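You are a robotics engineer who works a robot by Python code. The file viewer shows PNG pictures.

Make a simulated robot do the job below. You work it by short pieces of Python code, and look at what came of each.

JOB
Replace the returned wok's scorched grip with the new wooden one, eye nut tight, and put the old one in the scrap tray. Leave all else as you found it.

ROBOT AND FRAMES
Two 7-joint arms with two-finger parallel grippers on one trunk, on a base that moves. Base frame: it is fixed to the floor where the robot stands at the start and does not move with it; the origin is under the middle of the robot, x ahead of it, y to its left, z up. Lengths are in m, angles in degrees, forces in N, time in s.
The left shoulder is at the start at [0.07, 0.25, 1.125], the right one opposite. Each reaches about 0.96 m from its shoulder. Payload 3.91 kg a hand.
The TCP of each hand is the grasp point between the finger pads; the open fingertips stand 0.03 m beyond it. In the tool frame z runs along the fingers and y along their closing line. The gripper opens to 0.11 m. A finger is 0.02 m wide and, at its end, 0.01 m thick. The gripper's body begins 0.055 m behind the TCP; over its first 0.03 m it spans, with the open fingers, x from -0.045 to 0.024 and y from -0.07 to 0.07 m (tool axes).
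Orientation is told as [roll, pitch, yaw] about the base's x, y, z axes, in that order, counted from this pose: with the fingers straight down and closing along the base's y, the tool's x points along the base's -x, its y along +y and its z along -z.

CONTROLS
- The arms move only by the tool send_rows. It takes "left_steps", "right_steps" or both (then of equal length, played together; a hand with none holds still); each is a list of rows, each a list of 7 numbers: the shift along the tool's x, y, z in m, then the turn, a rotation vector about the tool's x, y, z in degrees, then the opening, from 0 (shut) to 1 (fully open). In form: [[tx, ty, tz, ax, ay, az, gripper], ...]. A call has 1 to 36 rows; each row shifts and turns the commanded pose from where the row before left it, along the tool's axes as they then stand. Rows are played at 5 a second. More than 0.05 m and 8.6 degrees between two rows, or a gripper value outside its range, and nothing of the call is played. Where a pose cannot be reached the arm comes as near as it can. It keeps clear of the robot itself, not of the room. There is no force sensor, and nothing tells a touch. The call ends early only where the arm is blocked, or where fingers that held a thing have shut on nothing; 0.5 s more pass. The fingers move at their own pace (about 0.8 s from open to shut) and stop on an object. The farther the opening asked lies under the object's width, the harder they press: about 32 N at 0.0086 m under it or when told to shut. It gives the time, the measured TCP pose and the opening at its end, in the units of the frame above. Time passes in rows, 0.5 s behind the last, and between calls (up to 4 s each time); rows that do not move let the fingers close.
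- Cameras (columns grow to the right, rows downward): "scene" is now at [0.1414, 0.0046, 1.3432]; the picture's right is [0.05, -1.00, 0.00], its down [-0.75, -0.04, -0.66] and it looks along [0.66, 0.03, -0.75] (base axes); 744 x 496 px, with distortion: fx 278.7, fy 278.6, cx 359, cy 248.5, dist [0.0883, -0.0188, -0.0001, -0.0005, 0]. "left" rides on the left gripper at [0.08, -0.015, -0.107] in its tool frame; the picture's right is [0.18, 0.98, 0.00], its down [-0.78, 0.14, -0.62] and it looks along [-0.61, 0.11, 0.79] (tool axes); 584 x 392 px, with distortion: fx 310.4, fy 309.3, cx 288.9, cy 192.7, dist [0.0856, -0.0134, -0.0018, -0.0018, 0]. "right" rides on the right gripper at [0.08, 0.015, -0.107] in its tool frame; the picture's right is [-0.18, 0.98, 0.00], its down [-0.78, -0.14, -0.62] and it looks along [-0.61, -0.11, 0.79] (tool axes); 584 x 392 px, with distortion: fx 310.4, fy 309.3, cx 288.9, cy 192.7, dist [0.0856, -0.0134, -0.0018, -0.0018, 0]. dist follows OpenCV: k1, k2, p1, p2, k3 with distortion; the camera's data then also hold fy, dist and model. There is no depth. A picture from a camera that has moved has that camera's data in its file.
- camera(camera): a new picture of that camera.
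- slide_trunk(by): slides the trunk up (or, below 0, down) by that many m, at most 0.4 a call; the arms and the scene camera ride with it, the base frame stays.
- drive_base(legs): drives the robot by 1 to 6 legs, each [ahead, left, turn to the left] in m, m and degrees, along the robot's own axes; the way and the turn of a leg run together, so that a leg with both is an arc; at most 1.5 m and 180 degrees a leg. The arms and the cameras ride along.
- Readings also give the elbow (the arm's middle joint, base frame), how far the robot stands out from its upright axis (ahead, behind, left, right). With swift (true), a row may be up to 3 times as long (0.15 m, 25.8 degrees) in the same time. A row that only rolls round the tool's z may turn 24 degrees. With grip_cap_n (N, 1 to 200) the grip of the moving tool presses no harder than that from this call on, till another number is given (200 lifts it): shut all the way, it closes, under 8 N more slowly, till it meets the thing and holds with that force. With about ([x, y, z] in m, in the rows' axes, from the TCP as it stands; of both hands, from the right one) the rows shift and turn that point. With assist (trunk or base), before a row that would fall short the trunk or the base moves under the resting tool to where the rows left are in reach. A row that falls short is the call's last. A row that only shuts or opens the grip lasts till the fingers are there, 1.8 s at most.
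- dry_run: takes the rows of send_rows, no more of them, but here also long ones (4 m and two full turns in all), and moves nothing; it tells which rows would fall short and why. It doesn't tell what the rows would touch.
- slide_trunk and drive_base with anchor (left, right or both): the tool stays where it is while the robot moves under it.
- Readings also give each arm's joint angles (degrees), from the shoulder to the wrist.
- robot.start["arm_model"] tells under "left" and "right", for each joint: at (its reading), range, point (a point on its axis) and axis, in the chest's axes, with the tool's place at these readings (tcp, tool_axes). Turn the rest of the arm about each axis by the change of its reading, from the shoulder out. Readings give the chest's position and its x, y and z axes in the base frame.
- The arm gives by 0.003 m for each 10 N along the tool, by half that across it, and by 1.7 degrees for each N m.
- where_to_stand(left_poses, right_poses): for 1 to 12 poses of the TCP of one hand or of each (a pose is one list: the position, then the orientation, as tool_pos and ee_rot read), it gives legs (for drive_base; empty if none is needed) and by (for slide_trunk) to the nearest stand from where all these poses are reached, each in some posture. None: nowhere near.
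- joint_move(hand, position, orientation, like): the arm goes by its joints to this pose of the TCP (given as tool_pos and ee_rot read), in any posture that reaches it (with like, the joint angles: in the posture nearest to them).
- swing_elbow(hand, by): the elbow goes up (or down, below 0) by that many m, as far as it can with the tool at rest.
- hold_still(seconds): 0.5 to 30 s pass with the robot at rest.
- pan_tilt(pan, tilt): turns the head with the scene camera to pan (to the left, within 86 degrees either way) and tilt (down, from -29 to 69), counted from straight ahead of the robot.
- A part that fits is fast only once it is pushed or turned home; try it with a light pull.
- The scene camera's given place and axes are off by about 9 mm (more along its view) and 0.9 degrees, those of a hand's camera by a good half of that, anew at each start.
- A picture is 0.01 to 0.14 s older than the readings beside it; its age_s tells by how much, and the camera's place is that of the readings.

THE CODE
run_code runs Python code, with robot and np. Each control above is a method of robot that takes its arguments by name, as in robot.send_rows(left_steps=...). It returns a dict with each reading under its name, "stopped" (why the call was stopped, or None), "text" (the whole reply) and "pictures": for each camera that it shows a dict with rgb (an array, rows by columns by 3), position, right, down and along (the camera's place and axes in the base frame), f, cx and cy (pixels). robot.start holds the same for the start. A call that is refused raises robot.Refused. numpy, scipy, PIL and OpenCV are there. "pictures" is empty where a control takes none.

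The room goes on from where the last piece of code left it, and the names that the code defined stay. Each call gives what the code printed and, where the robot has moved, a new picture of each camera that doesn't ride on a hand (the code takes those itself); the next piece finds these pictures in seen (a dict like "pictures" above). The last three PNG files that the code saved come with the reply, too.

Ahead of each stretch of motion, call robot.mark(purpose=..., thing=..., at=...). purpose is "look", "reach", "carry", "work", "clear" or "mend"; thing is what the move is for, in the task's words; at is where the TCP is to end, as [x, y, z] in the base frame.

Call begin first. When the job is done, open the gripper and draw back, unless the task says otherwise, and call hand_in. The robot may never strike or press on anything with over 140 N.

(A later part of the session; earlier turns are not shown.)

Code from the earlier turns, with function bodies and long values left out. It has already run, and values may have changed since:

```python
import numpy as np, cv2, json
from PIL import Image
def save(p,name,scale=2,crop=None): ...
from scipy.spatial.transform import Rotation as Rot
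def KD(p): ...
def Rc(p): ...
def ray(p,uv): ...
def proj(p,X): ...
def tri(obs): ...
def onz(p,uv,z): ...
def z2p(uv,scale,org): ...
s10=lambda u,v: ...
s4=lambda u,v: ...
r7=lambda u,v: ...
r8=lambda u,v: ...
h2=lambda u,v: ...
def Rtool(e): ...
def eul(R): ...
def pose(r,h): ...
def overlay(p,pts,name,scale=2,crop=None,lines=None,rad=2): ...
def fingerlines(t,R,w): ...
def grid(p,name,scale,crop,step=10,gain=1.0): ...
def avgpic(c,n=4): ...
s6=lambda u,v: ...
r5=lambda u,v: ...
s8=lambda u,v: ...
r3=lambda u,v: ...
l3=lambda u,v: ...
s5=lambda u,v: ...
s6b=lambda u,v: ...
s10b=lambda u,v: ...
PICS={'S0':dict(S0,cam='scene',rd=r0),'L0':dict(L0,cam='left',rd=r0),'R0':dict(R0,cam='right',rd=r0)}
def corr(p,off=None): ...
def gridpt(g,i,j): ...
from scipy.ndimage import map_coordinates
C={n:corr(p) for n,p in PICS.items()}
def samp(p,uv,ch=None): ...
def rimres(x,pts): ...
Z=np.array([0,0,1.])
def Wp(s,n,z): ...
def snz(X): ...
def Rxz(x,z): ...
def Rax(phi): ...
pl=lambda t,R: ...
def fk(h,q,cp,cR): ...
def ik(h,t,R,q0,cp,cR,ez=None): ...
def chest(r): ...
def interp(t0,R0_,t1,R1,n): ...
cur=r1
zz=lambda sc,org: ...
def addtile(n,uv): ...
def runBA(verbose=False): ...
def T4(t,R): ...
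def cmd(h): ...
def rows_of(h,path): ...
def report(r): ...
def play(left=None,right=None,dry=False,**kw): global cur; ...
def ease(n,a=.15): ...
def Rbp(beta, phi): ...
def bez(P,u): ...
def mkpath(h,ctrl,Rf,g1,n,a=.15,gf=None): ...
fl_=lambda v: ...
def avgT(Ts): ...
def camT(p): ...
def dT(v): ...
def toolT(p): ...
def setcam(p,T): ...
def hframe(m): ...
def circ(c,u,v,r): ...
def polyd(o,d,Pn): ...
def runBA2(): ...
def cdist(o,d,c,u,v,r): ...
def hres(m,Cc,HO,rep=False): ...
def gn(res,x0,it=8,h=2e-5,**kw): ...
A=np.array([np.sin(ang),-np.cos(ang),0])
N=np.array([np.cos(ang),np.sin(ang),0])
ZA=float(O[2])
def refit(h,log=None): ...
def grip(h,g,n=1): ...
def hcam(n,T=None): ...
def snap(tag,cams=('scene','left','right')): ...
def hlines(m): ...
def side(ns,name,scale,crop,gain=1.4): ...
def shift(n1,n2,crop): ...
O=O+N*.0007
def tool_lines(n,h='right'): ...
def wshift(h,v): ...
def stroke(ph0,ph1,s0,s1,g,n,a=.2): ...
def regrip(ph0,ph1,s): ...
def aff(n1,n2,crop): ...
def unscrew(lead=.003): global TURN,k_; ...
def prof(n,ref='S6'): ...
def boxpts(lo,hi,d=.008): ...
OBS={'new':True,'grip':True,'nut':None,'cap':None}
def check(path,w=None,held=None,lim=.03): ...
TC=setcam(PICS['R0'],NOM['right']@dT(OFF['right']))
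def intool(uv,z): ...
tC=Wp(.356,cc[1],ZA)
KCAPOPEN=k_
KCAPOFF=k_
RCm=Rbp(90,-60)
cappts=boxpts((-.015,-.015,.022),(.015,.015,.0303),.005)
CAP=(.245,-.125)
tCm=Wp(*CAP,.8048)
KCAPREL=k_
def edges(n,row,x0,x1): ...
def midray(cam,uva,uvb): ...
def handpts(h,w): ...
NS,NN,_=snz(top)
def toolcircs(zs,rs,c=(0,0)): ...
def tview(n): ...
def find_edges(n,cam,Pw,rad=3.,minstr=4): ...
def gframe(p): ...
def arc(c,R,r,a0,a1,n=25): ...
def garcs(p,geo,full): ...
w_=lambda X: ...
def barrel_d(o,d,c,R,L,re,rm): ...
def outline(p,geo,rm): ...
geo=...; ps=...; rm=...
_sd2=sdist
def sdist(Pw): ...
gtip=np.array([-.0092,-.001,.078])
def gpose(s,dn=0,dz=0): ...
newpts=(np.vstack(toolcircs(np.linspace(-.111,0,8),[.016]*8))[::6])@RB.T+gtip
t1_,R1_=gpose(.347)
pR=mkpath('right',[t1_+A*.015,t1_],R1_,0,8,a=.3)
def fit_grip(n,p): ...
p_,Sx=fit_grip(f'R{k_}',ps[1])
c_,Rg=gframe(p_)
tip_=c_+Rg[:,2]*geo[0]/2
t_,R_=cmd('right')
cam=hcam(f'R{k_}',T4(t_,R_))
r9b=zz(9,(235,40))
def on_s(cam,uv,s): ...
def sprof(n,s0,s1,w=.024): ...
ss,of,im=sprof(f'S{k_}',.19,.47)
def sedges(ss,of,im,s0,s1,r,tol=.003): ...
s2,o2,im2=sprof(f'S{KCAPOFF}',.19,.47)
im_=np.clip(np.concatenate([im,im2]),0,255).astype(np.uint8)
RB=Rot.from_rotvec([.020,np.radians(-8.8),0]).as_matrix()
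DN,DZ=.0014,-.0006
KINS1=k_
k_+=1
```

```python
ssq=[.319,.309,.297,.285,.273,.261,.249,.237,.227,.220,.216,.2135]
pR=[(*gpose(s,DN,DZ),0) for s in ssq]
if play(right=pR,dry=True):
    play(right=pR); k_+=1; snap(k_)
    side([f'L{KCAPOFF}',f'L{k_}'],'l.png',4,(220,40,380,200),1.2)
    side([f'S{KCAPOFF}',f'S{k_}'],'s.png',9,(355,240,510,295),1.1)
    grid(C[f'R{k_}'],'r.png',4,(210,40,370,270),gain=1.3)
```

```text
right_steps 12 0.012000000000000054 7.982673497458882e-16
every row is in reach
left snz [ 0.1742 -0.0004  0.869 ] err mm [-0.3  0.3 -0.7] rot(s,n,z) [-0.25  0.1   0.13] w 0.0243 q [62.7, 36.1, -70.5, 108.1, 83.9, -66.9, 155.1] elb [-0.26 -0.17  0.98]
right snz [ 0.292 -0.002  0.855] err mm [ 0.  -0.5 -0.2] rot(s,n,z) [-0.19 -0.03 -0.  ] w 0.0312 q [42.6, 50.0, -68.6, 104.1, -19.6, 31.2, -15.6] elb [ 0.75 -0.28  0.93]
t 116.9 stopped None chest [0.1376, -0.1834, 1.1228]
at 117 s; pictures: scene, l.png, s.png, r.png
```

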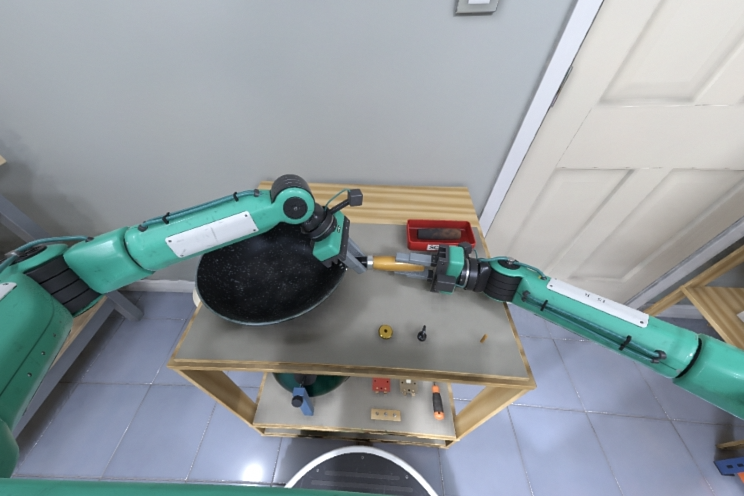

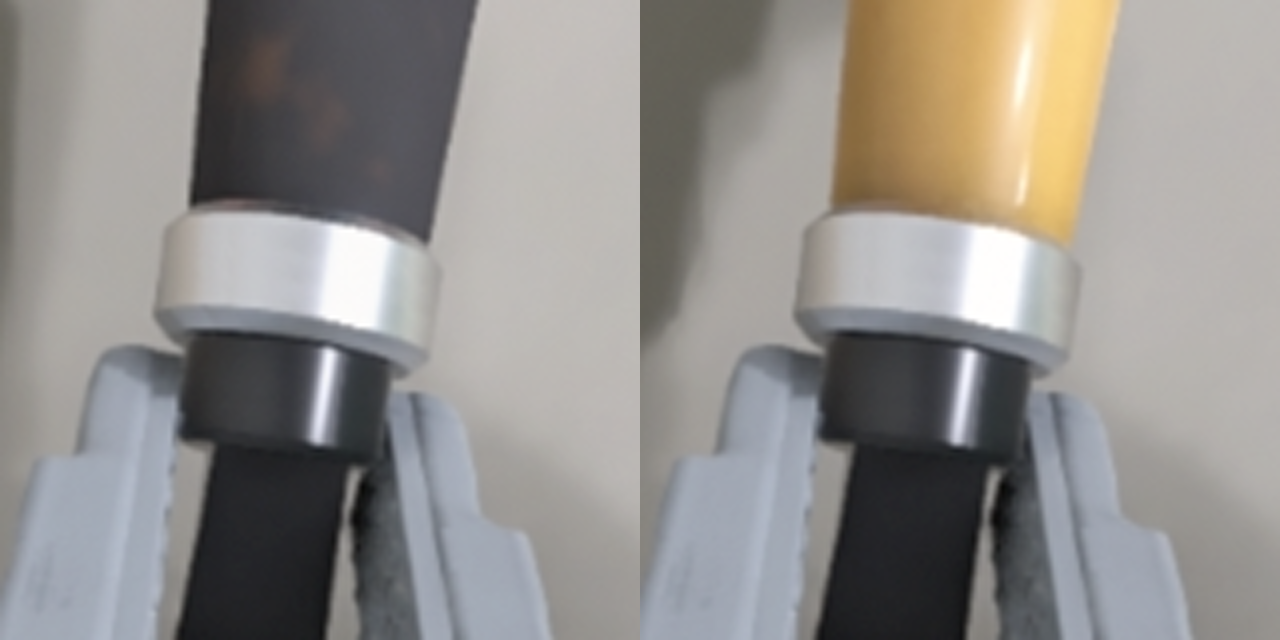

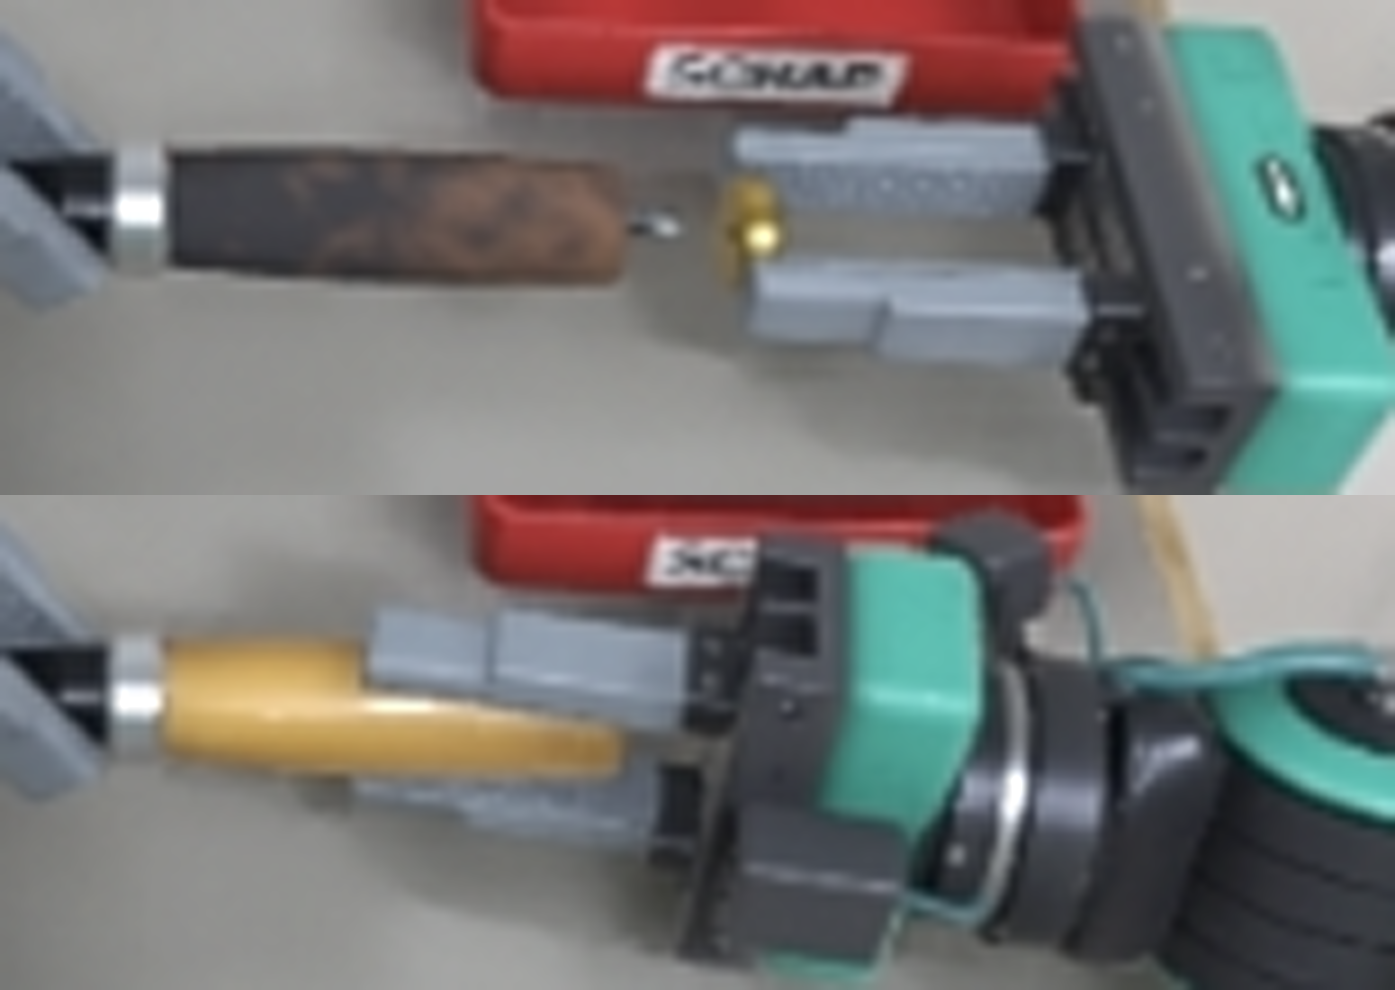

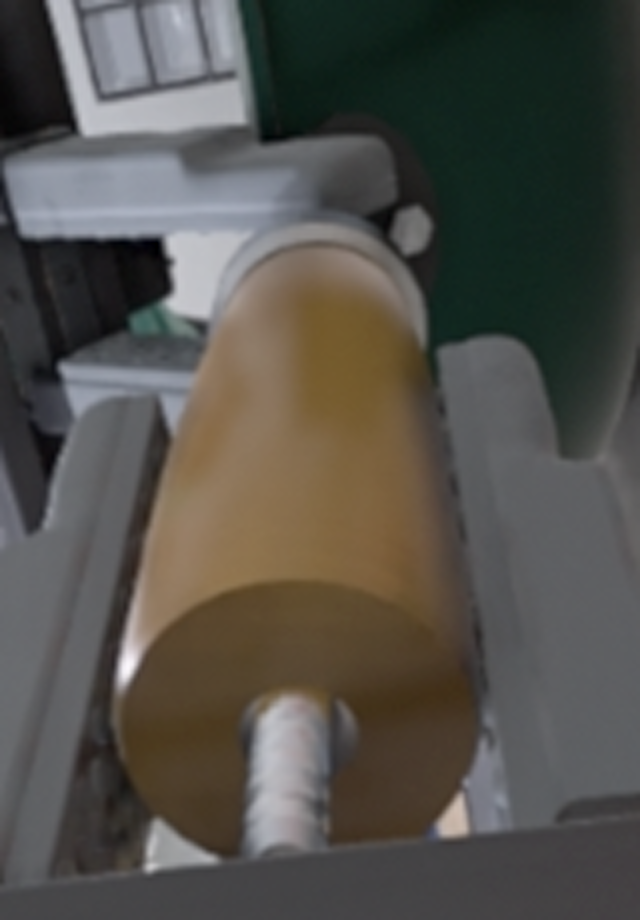

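```python
KHOME=k_; OBS['grip']=True
t_,R_=cmd('right')
p1=[(t_,R_,.43)]+[(t_+A*d,R_,.43) for d in (.006,.02,.038,.056,.072)]
t1_=t_+A*.072; dv=Rot.from_matrix(Rax(90).T@R_).as_rotvec()
u_=np.cumsum([1]*22+[.8,.55,.3]); u_/=u_[-1]
def Rf(u): v=min(1,u/.93); return Rbp(90*v,90-150*v)@Rot.from_rotvec(dv*(1-v)).as_matrix()
p2=[(bez([t1_,t1_+A*.085,Wp(.36,-.04,1.0),Wp(.26,-.12,.93),Wp(*CAP,.89),tCm+Z*.02],u),Rf(u),.43) for u in u_]
check(p1+p2)
if play(right=p1+p2,dry=True):
    robot.mark(purpose='clear',thing='new wooden grip',at=fl_(t1_))
    play(right=p1[:1])
    robot.mark(purpose='reach',thing='brass end cap',at=fl_(tCm))
    play(right=p1[1:]+p2); k_+=1; snap(k_)
    side([f'R{KCAPREL}',f'R{k_}'],'r.png',5,(220,70,360,220),1.3)
    side([f'L{KHOME}',f'L{k_}'],'l.png',4,(220,40,380,200),1.2)
```

```text
near: {('fing', 'nut'): (0.021, 30), ('fing', 'cap'): (0.015, 30), ('fing', 'handle'): (0.006, 0), ('fing', 'table'): (0.021, 30), ('body', 'handle'): (0.007, 0), ('body', 'table'): (0.02, 5), ('cam', 'tray'): (0.021, 0), ('wrist', 'table'): (0.018, 0)} q [  81.   26.  -99.  121. -104.   83.  -53.] 0.0
right_steps 31 0.018 8.167035130824221
every row is in reach
left snz [ 0.1742 -0.0004  0.869 ] err mm [-0.3  0.3 -0.7] rot(s,n,z) [-0.25  0.1   0.13] w 0.0243 q [62.7, 36.1, -70.5, 108.1, 83.9, -66.9, 155.1] elb [-0.26 -0.17  0.98]
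right snz [ 0.2921 -0.0019  0.855 ] err mm [ 0.1 -0.5 -0.2] rot(s,n,z) [-0.21 -0.13 -0.  ] w 0.0473 q [42.6, 50.1, -68.6, 104.1, -19.6, 31.2, -15.6] elb [ 0.75 -0.28  0.93]
t 117.9 stopped None chest [0.1377, -0.1833, 1.1228]
left snz [ 0.1746 -0.0005  0.8689] err mm [ 0.1  0.2 -0.8] rot(s,n,z) [-0.16  0.1   0.19] w 0.0243 q [62.6, 36.0, -70.5, 108.1, 83.8, -66.8, 155.1] elb [-0.26 -0.17  0.98]
right snz [ 0.2442 -0.1236  0.8237] err mm [-0.8  1.4 -1.1] rot(s,n,z) [-0.36 -0.02  0.1 ] w 0.0473 q [81.4, 25.5, -99.4, 121.1, -103.3, 83.0, -53.1] elb [ 0.61 -0.1   1.07]
t 124.2 stopped None chest [0.138, -0.1828, 1.1249]
at 124 s; pictures: scene, r.png, l.png
```

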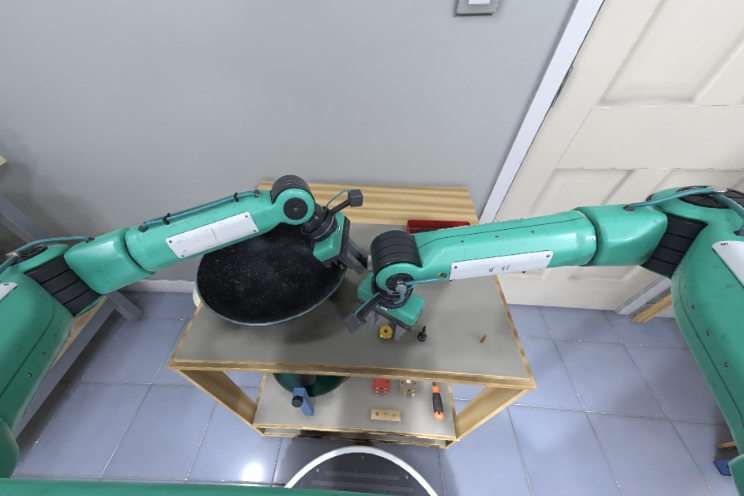

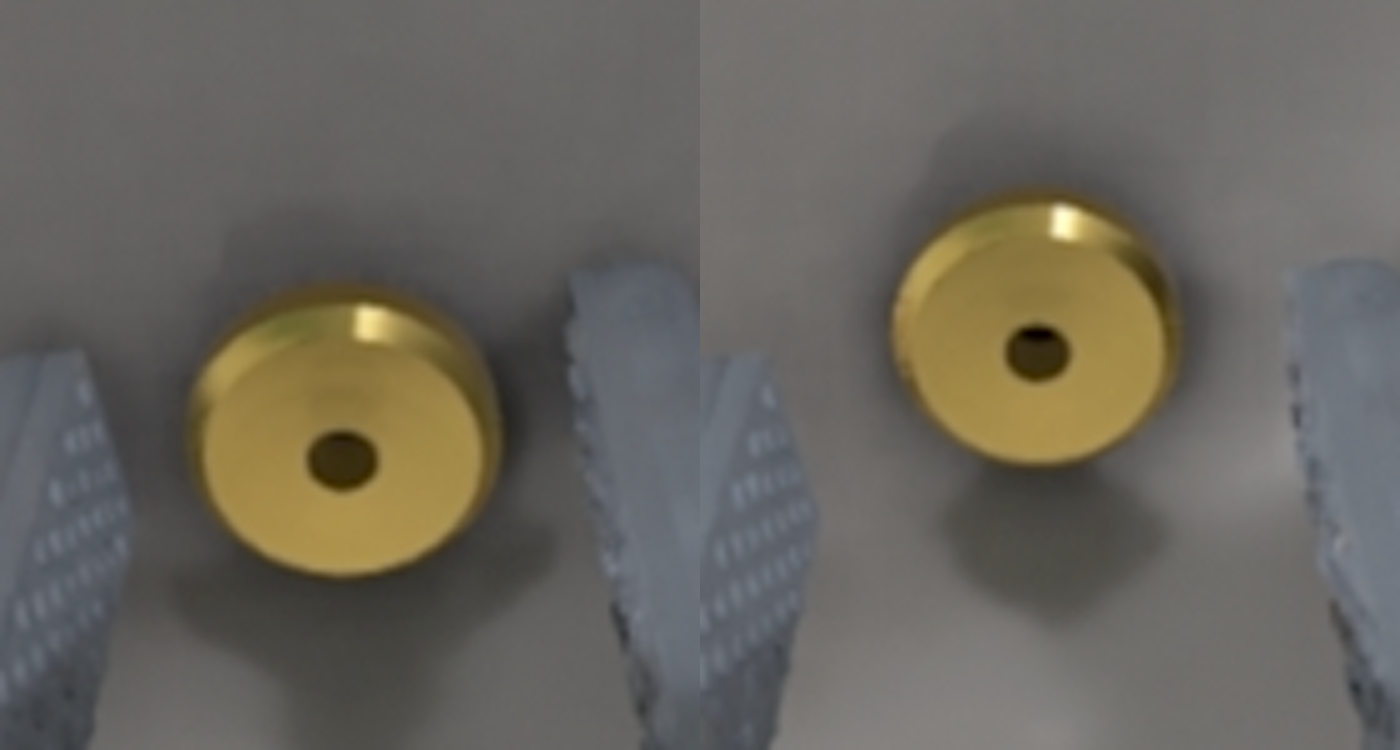

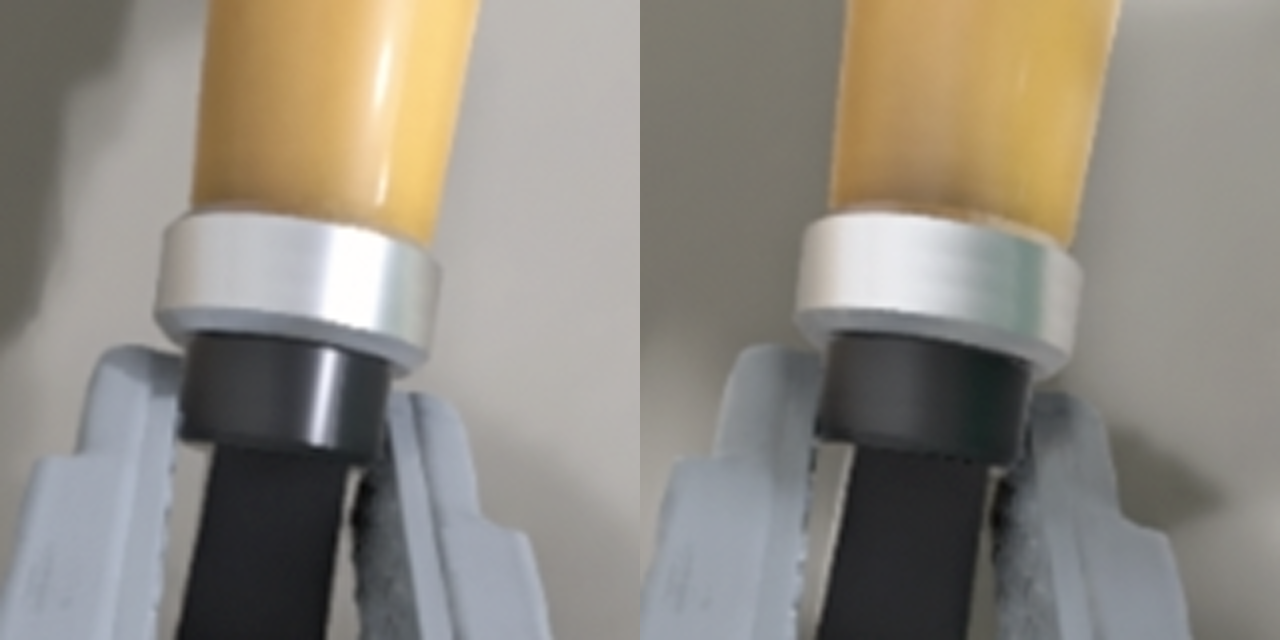

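```python
def hole(n,z,guess,r=.0036):
    c=intool(guess,z); I3=np.eye(3)
    for it in range(3):
        es=find_edges(n,TC,arc(c,I3,r,0,350,36),rad=2.25,minstr=8)
        f=lambda x:np.array([np.linalg.norm(intool(uv,z)[:2]-x[:2])-x[2] for uv in es])/.0002
        x=gn(f,[c[0],c[1],r],it=4,h=1e-6).x; c=np.array([x[0],x[1],z]); r=x[2]
    return c,r
r5c=zz(5,(220,70))
cref,rr=hole(f'R{KCAPREL}',.0222,r5c(343,461)); cnow,r2=hole(f'R{k_}',.0422,r5c(338,353)); print(cref,rr,cnow,r2)
t_,R_=cmd('right'); d_=cnow-cref; d_[0]+=-.0005
tCm2=t_+R_@d_
play(right=mkpath('right',[tCm2+Z*.008,tCm2],RCm,.37,4,a=.4)); k_+=1; snap(k_,('right',))
print(hole(f'R{k_}',.0222,r5c(343,457)))
side([f'R{KCAPREL}',f'R{k_}'],'r.png',5,(220,70,360,220),1.3)
```

```text
[-0.0025  0.      0.0222] 0.0033482718917039415 [-0.002  -0.0006  0.0422] 0.0033410851906016227
left snz [ 0.1746 -0.0005  0.8689] err mm [ 0.1  0.2 -0.8] rot(s,n,z) [-0.16  0.1   0.19] w 0.0243 q [62.6, 36.0, -70.5, 108.1, 83.8, -66.8, 155.1] elb [-0.26 -0.17  0.98]
right snz [ 0.2441 -0.1243  0.8048] err mm [-1.4  1.1 -0. ] rot(s,n,z) [-0.05 -0.09  0.  ] w 0.041 q [79.8, 25.5, -100.8, 120.3, -105.9, 81.8, -53.2] elb [ 0.61 -0.1   1.05]
t 125.2 stopped None chest [0.1379, -0.1828, 1.1249]
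(array([-0.0012,  0.0004,  0.0222]), np.float64(0.0033636907791233825))
at 125 s; pictures: scene, r.png
```

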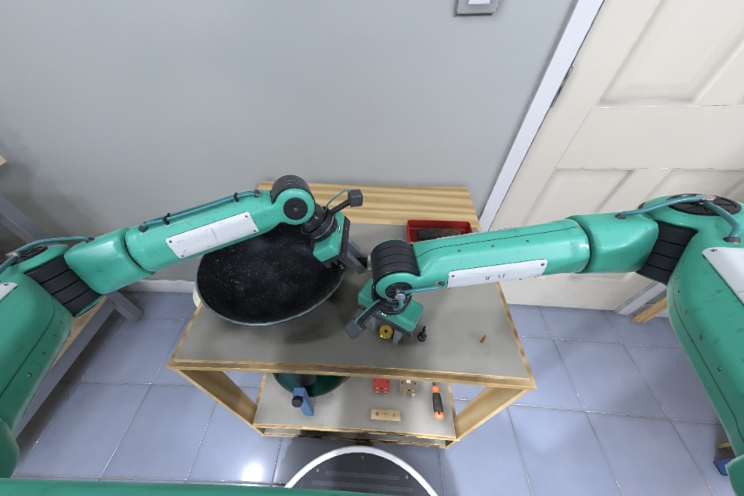

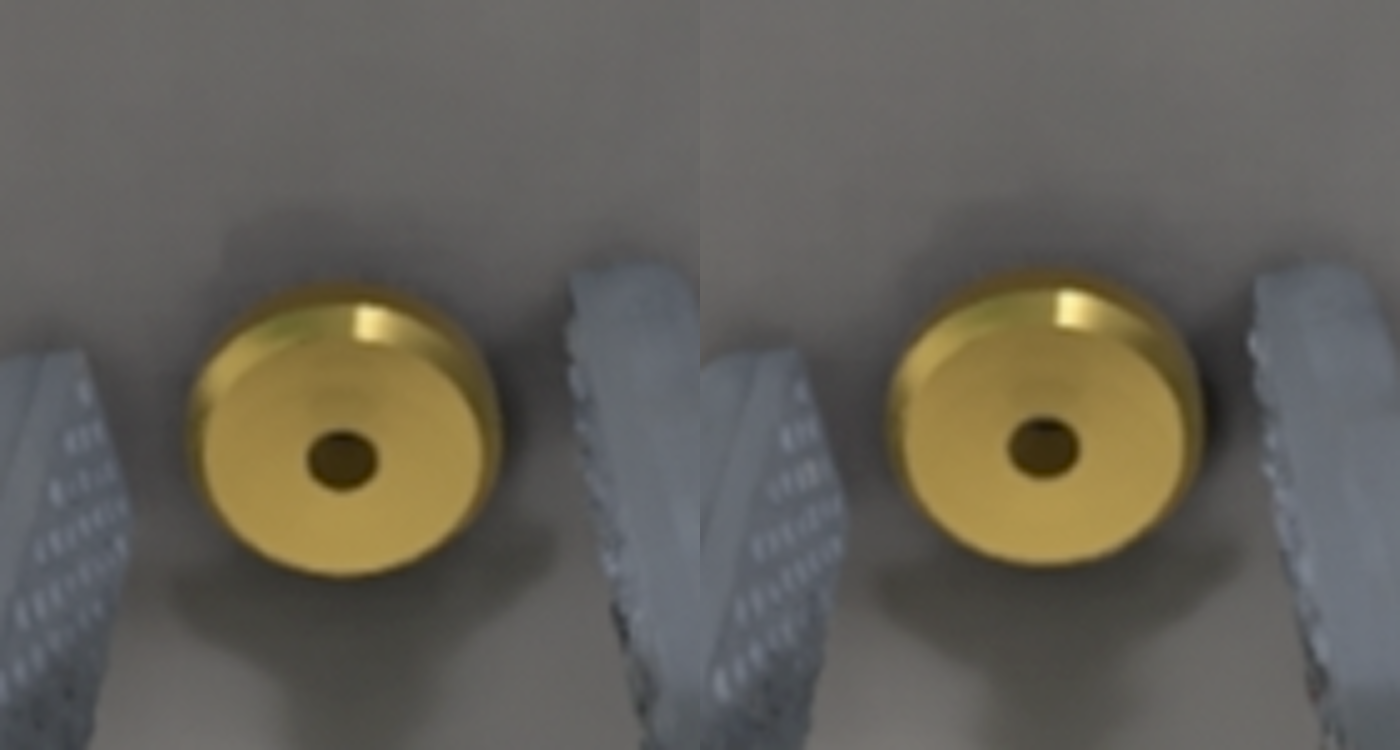

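```python
play(right=grip('right',0),grip_cap_n=18); k_+=1; snap(k_,('right',)); KC2=k_
print(hole(f'R{k_}',.0222,r5c(343,448)))
OBS['cap']=None
def Rf(u): v=np.clip((u-.1)/.8,0,1); return Rbp(90*(1-v),-60*(1-v))
pR=mkpath('right',[tCm2+Z*.09,Wp(.31,-.11,.94),Wp(.45,0,.90),Wp(.405,.0002,ZA-.0005)],Rf,0,21,a=.15)
check(pR,.0295,cappts)
if .027<cur['right_width']<.031 and play(right=pR,dry=True):
    robot.mark(purpose='carry',thing='brass end cap',at=fl_(tC))
    play(right=pR); k_+=1; snap(k_)
    side([f'R{KCAPOFF}',f'R{k_}'],'r.png',6,(235,30,345,200),1.2)
    side([f'S{KCAPOFF}',f'S{k_}'],'s.png',11,(355,245,485,290),1.1)
```

```text
left snz [ 0.1746 -0.0005  0.8689] err mm [ 0.1  0.2 -0.8] rot(s,n,z) [-0.16  0.1   0.19] w 0.0243 q [62.6, 36.0, -70.5, 108.1, 83.8, -66.8, 155.1] elb [-0.26 -0.17  0.98]
right snz [ 0.2457 -0.1249  0.8056] err mm [0.2 0.5 0.8] rot(s,n,z) [ 0.04 -0.14 -0.  ] w 0.0292 q [79.8, 25.5, -100.9, 120.3, -106.0, 81.8, -53.2] elb [ 0.61 -0.11  1.06]
t 126.6 stopped None chest [0.1379, -0.1828, 1.1249]
(array([-0.0005, -0.0001,  0.0222]), np.float64(0.003392622096322223))
near: {('fing', 'nut'): (0.027, 1), ('fing', 'handle'): (0.029, 12), ('fing', 'table'): (0.004, 0), ('held', 'table'): (0.003, 0)} q [  39.   56.  -61.   94.  -19.   57. -105.] 0.0
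right_steps 21 0.01949794146143916 7.5704836131256386
every row is in reach
left snz [ 0.1746 -0.0004  0.8689] err mm [ 0.1  0.3 -0.8] rot(s,n,z) [-0.16  0.1   0.19] w 0.0243 q [62.6, 36.1, -70.5, 108.1, 83.9, -66.8, 155.1] elb [-0.26 -0.17  0.98]
right snz [ 0.4035 -0.001   0.8521] err mm [-1.5 -1.2 -2.6] rot(s,n,z) [-0.05 -0.3  -0.1 ] w 0.0292 q [40.1, 56.8, -62.4, 94.6, -17.9, 56.5, -106.4] elb [ 0.78 -0.31  0.96]
t 131.1 stopped None chest [0.1378, -0.183, 1.124]
at 131 s; pictures: scene, r.png, s.png
```

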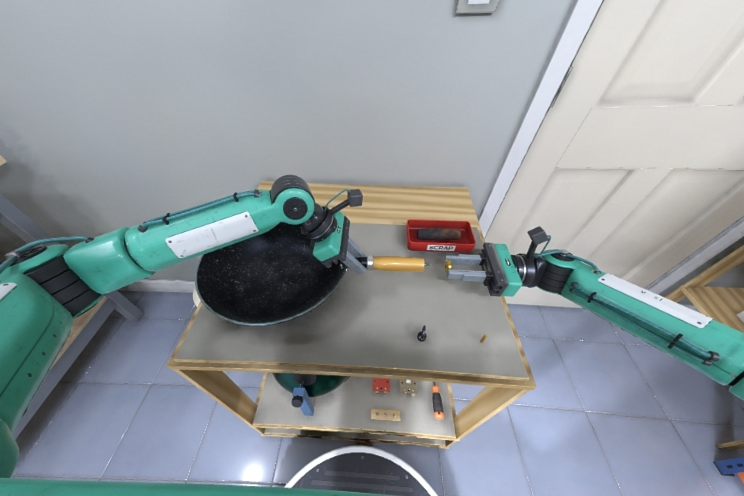

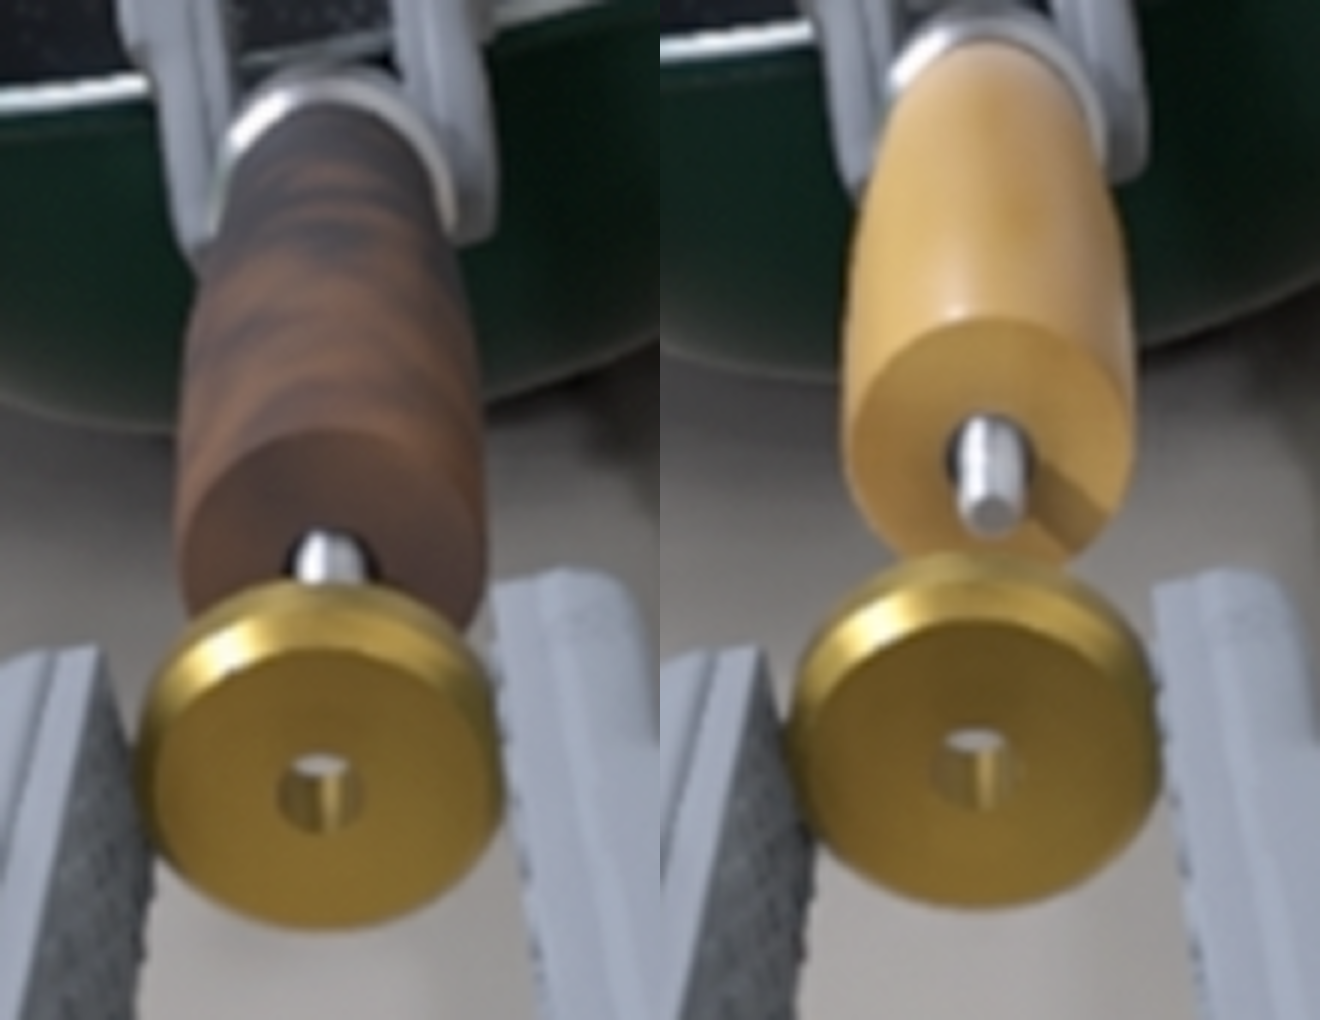

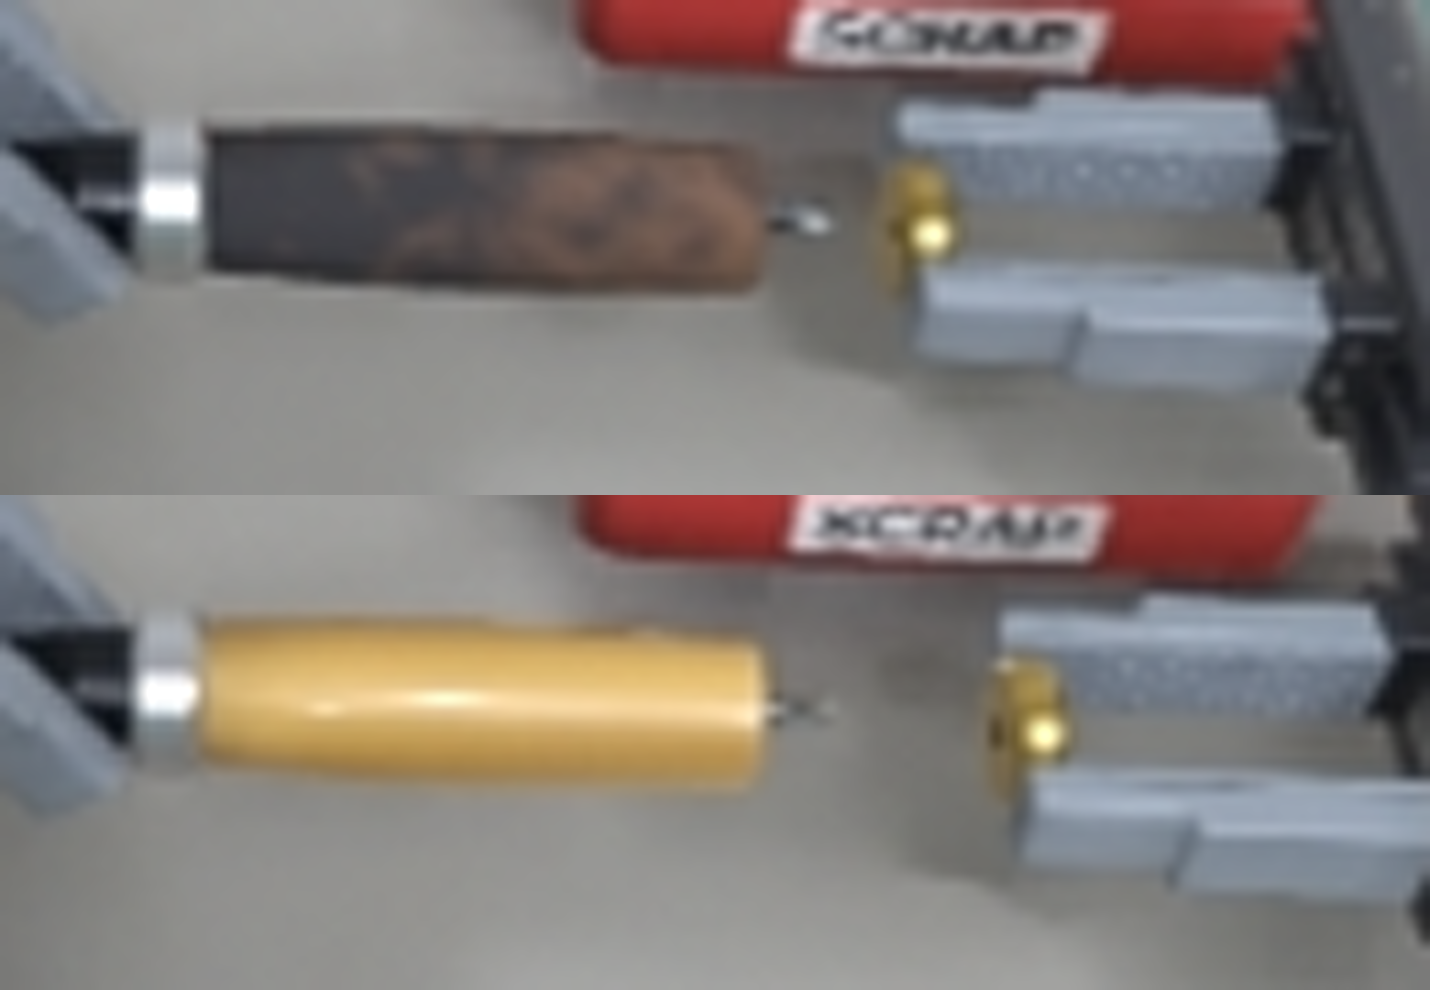

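```python
r6d=zz(6,(235,30))
def fitcirc(n,z,c,r,a0,a1,fixr=False,rad=2.25):
    c=np.array([c[0],c[1],z]); I3=np.eye(3)
    for it in range(3):
        es=find_edges(n,TC,arc(c,I3,r,a0,a1,50),rad=rad,minstr=6); Pn=np.array([intool(uv,z)[:2] for uv in es])
        f=lambda x:np.append((np.linalg.norm(Pn-x[:2],axis=1)-x[2])/.0002,(x[2]-r)*1e6*fixr)
        s=gn(f,[c[0],c[1],r],it=4,h=1e-7); x=s.x; c=np.array([x[0],x[1],z]); r=x[2]
    return (c*1000).round(2),round(r*1000,2),round(np.std(s.fun),2)
print('rod tip',intool(r6d(330,514),.066)*1000)
print('hole now',intool(r6d(317,769),.0222)*1000,'before',intool(r6d(321,794),.0222)*1000)
print('face now',fitcirc(f'R{k_}',.0222,(-.0005,0),.0133,-60,80),'before',fitcirc(f'R{KCAPOFF}',.0222,(-.0025,0),.0133,-60,80))
print('bottom now',fitcirc(f'R{k_}',.0222,(-.0005,0),.0136,150,230,1),'before',fitcirc(f'R{KCAPOFF}',.0222,(-.0025,0),.0136,150,230,1))
print('gripend now',fitcirc(f'R{k_}',.0792,(0,0),.0142,-80,100),'before',fitcirc(f'R{KCAPOFF}',.0582,(-.003,0),.0142,-70,90))
print('gripend now',fitcirc(f'R{k_}',.0792,(0,0),.0142,-80,100,1),'before',fitcirc(f'R{KCAPOFF}',.0582,(-.003,0),.0142,-70,90,1))
r6e=zz(6,(200,60)); print('capopen: rod tip',intool(r6e(532,647),.017)*1000,'face',fitcirc(f'R{KCAPOPEN}',.0222,(-.0025,0),.0133,-60,80))
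def sview(ns,name,s0=.28,s1=.44,sc=2):
    im=np.clip(np.concatenate([sprof(n,s0,s1,.03)[2] for n in ns]),0,255).astype(np.uint8)
    im=cv2.resize(im,None,fx=sc,fy=sc)
    for i in range(len(ns)): im[(120+240*i)*sc,::8]=(255,0,0)
    Image.fromarray(im).save(name)
sview([f'S{KCAPOFF}',f'S{k_}'],'s.png')
```

```text
rod tip [ 0.8921  1.075  66.    ]
hole now [-0.3302  0.1357 22.2   ] before [-2.6163  0.0433 22.2   ]
face now (array([-0.49,  0.03, 22.2 ]), np.float64(12.89), np.float64(0.29)) before (array([-2.99, -0.04, 22.2 ]), np.float64(13.06), np.float64(0.36))
bottom now (array([-0.25,  0.04, 22.2 ]), np.float64(13.6), np.float64(0.45)) before (array([-2.49,  0.17, 22.2 ]), np.float64(13.6), np.float64(0.49))
gripend now (array([ 0.21,  0.71, 79.2 ]), np.float64(14.57), np.float64(1.21)) before (array([-1.93,  0.91, 58.2 ]), np.float64(14.17), np.float64(0.63))
gripend now (array([ 0.59,  0.96, 79.2 ]), np.float64(14.2), np.float64(1.1)) before (array([-1.95,  0.93, 58.2 ]), np.float64(14.2), np.float64(0.78))
capopen: rod tip [-2.3088  0.2301 17.    ] face (array([ 3.72,  0.97, 22.2 ]), np.float64(11.46), np.float64(1.54))
at 131 s; pictures: s.png
```

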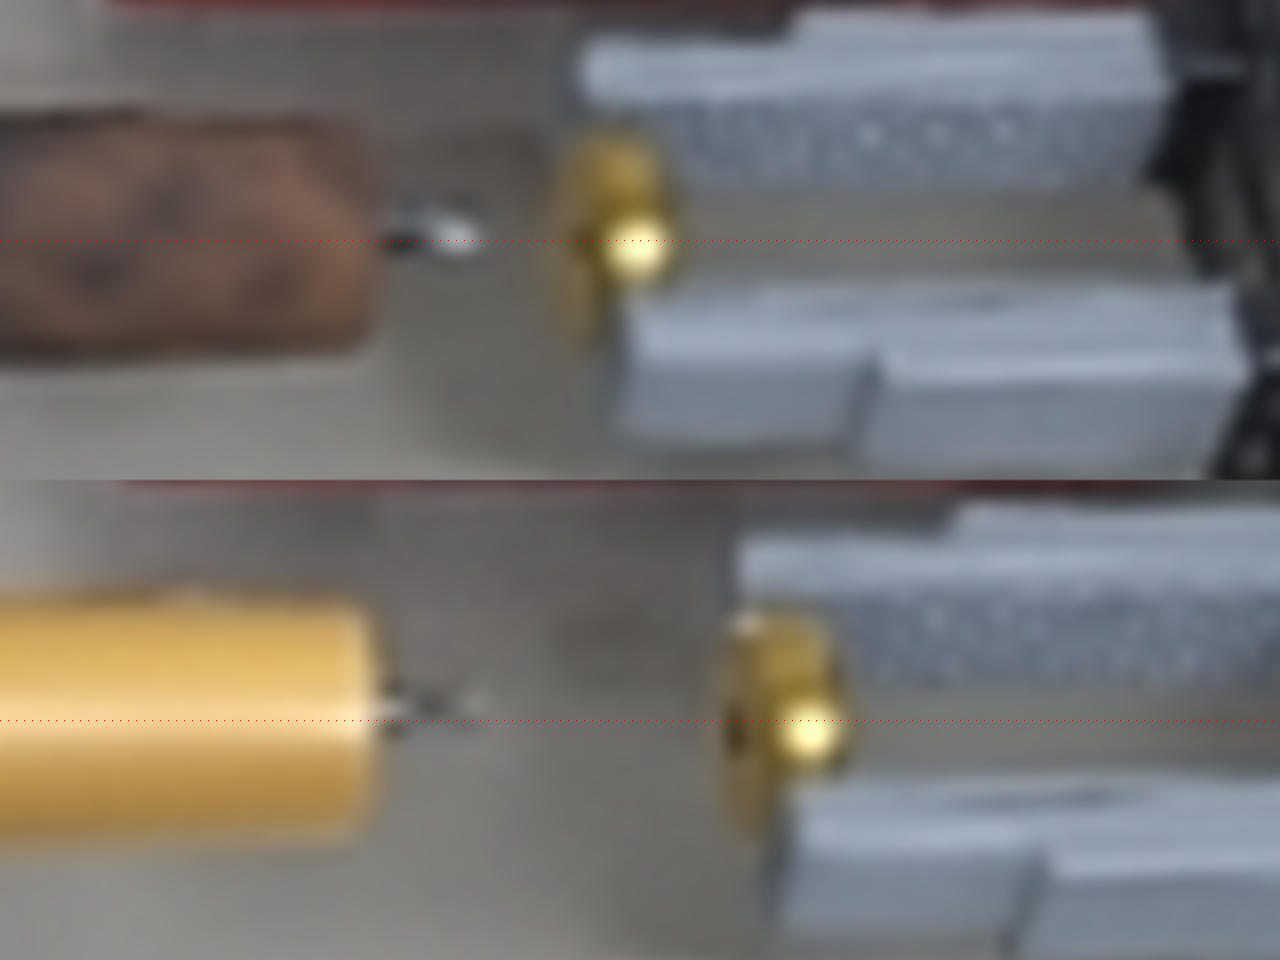

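```python
KC3=k_
cn,cz=.0010,-.0003
play(right=mkpath('right',[Wp(.385,cn,ZA+cz),Wp(.372,cn,ZA+cz)],Rax(0),0,6,a=.4)); k_+=1; snap(k_,('scene','right'))
def capoff(s):
    n=f'R{k_}'
    print('gripend',fitcirc(n,s-.3258,(-.001,0),.0142,-45,65,1,rad=4),'capface',fitcirc(n,.0222,(-.0005,0),.0133,-60,80))
capoff(.372)
overlay(tview(f'R{k_}'),None,'r.png',8,(235,70,345,200),toolcircs([.372-.3258],[.0142],(-.0016,0)))
sview([f'S{KC3}',f'S{k_}'],'s.png')
```

```text
left snz [ 0.1747 -0.0006  0.8689] err mm [ 0.2  0.1 -0.8] rot(s,n,z) [-0.16  0.1   0.19] w 0.0243 q [62.6, 36.1, -70.5, 108.1, 83.9, -66.8, 155.1] elb [-0.26 -0.16  0.97]
right snz [0.3712 0.0012 0.8552] err mm [-0.8  0.2  0.3] rot(s,n,z) [-0.02 -0.1  -0.2 ] w 0.0292 q [41.8, 54.3, -64.5, 96.0, -18.7, 52.4, -105.6] elb [ 0.77 -0.3   0.94]
t 132.8 stopped None chest [0.1378, -0.183, 1.1236]
gripend (array([-0.56, -0.72, 46.2 ]), np.float64(14.2), np.float64(1.1)) capface (array([-0.45,  0.04, 22.2 ]), np.float64(12.86), np.float64(0.3))
at 133 s; pictures: scene, r.png, s.png
```

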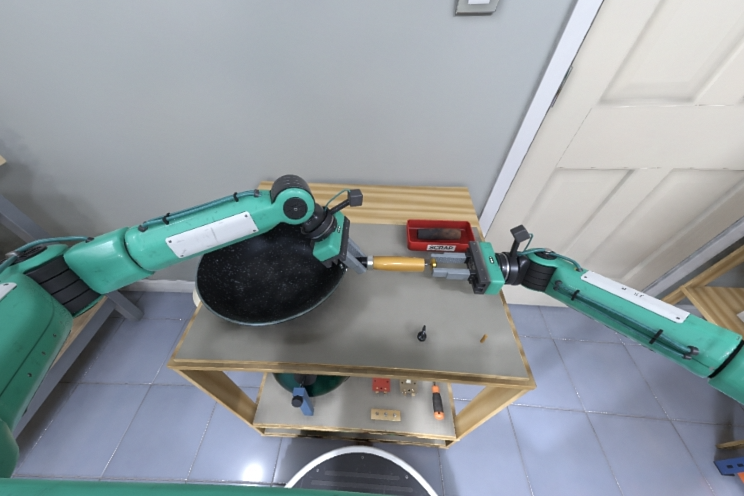

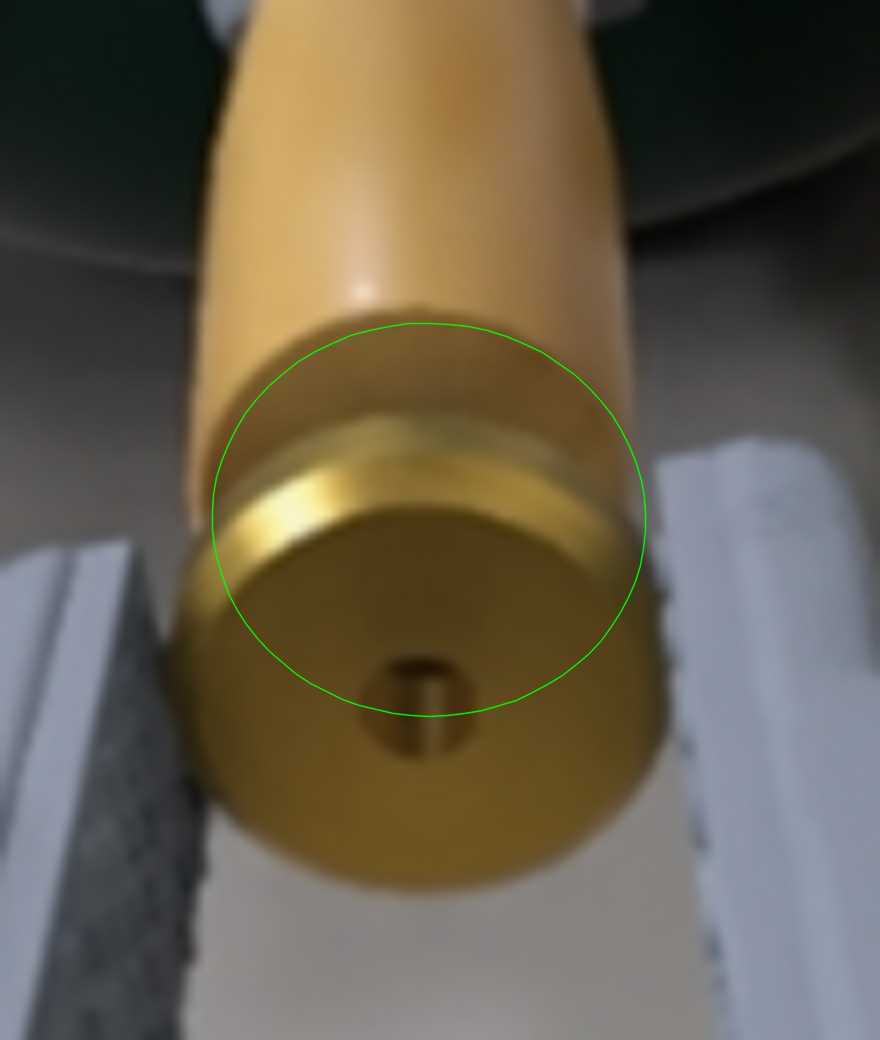

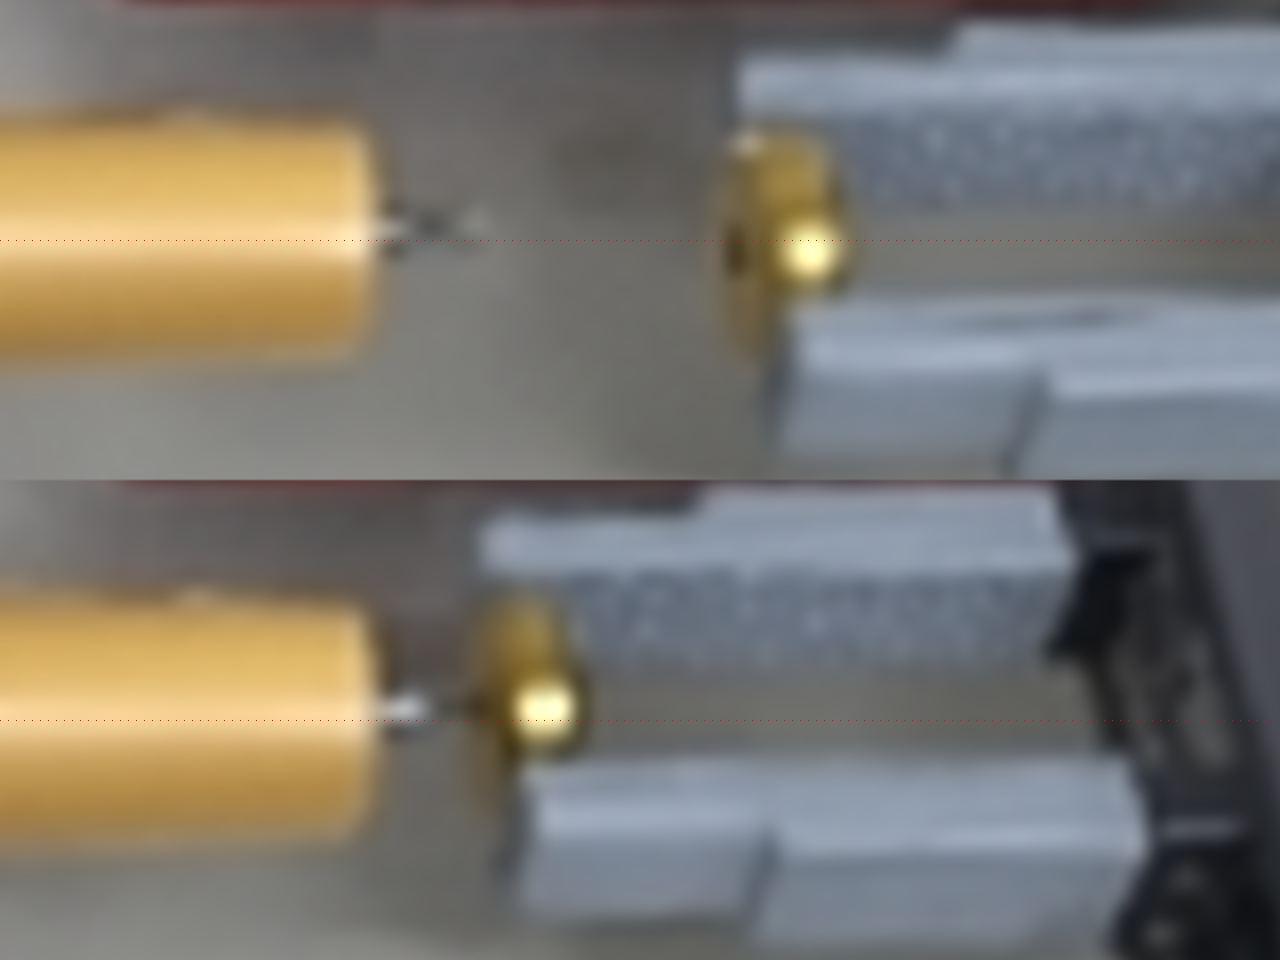

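```python
KC4=k_
cn,cz=.0003,.0002
robot.mark(purpose='work',thing='brass end cap',at=fl_(Wp(.356,cn,ZA+cz)))
play(right=[(Wp(s,cn,ZA+cz),Rax(0),0) for s in (.371,.3695,.368,.3665,.365)]); k_+=1; snap(k_,('scene','right'))
capoff(.365)
side([f'R{KC4}',f'R{k_}'],'r.png',6,(235,70,345,200),1.3)
sview([f'S{KC4}',f'S{k_}'],'s.png')
```

```text
left snz [ 0.1747 -0.0006  0.8689] err mm [ 0.2  0.1 -0.8] rot(s,n,z) [-0.16  0.1   0.19] w 0.0243 q [62.6, 36.1, -70.5, 108.1, 83.9, -66.8, 155.1] elb [-0.26 -0.16  0.97]
right snz [0.3658 0.0012 0.8555] err mm [0.8 0.9 0.1] rot(s,n,z) [-0.07 -0.29 -0.2 ] w 0.0292 q [42.0, 53.8, -64.6, 96.3, -19.1, 51.6, -105.2] elb [ 0.77 -0.29  0.94]
t 134.1 stopped None chest [0.1379, -0.1829, 1.1236]
gripend (array([-1.62, -0.91, 39.2 ]), np.float64(14.2), np.float64(2.37)) capface (array([-0.52,  0.04, 22.2 ]), np.float64(12.92), np.float64(0.26))
at 134 s; pictures: scene, r.png, s.png
```

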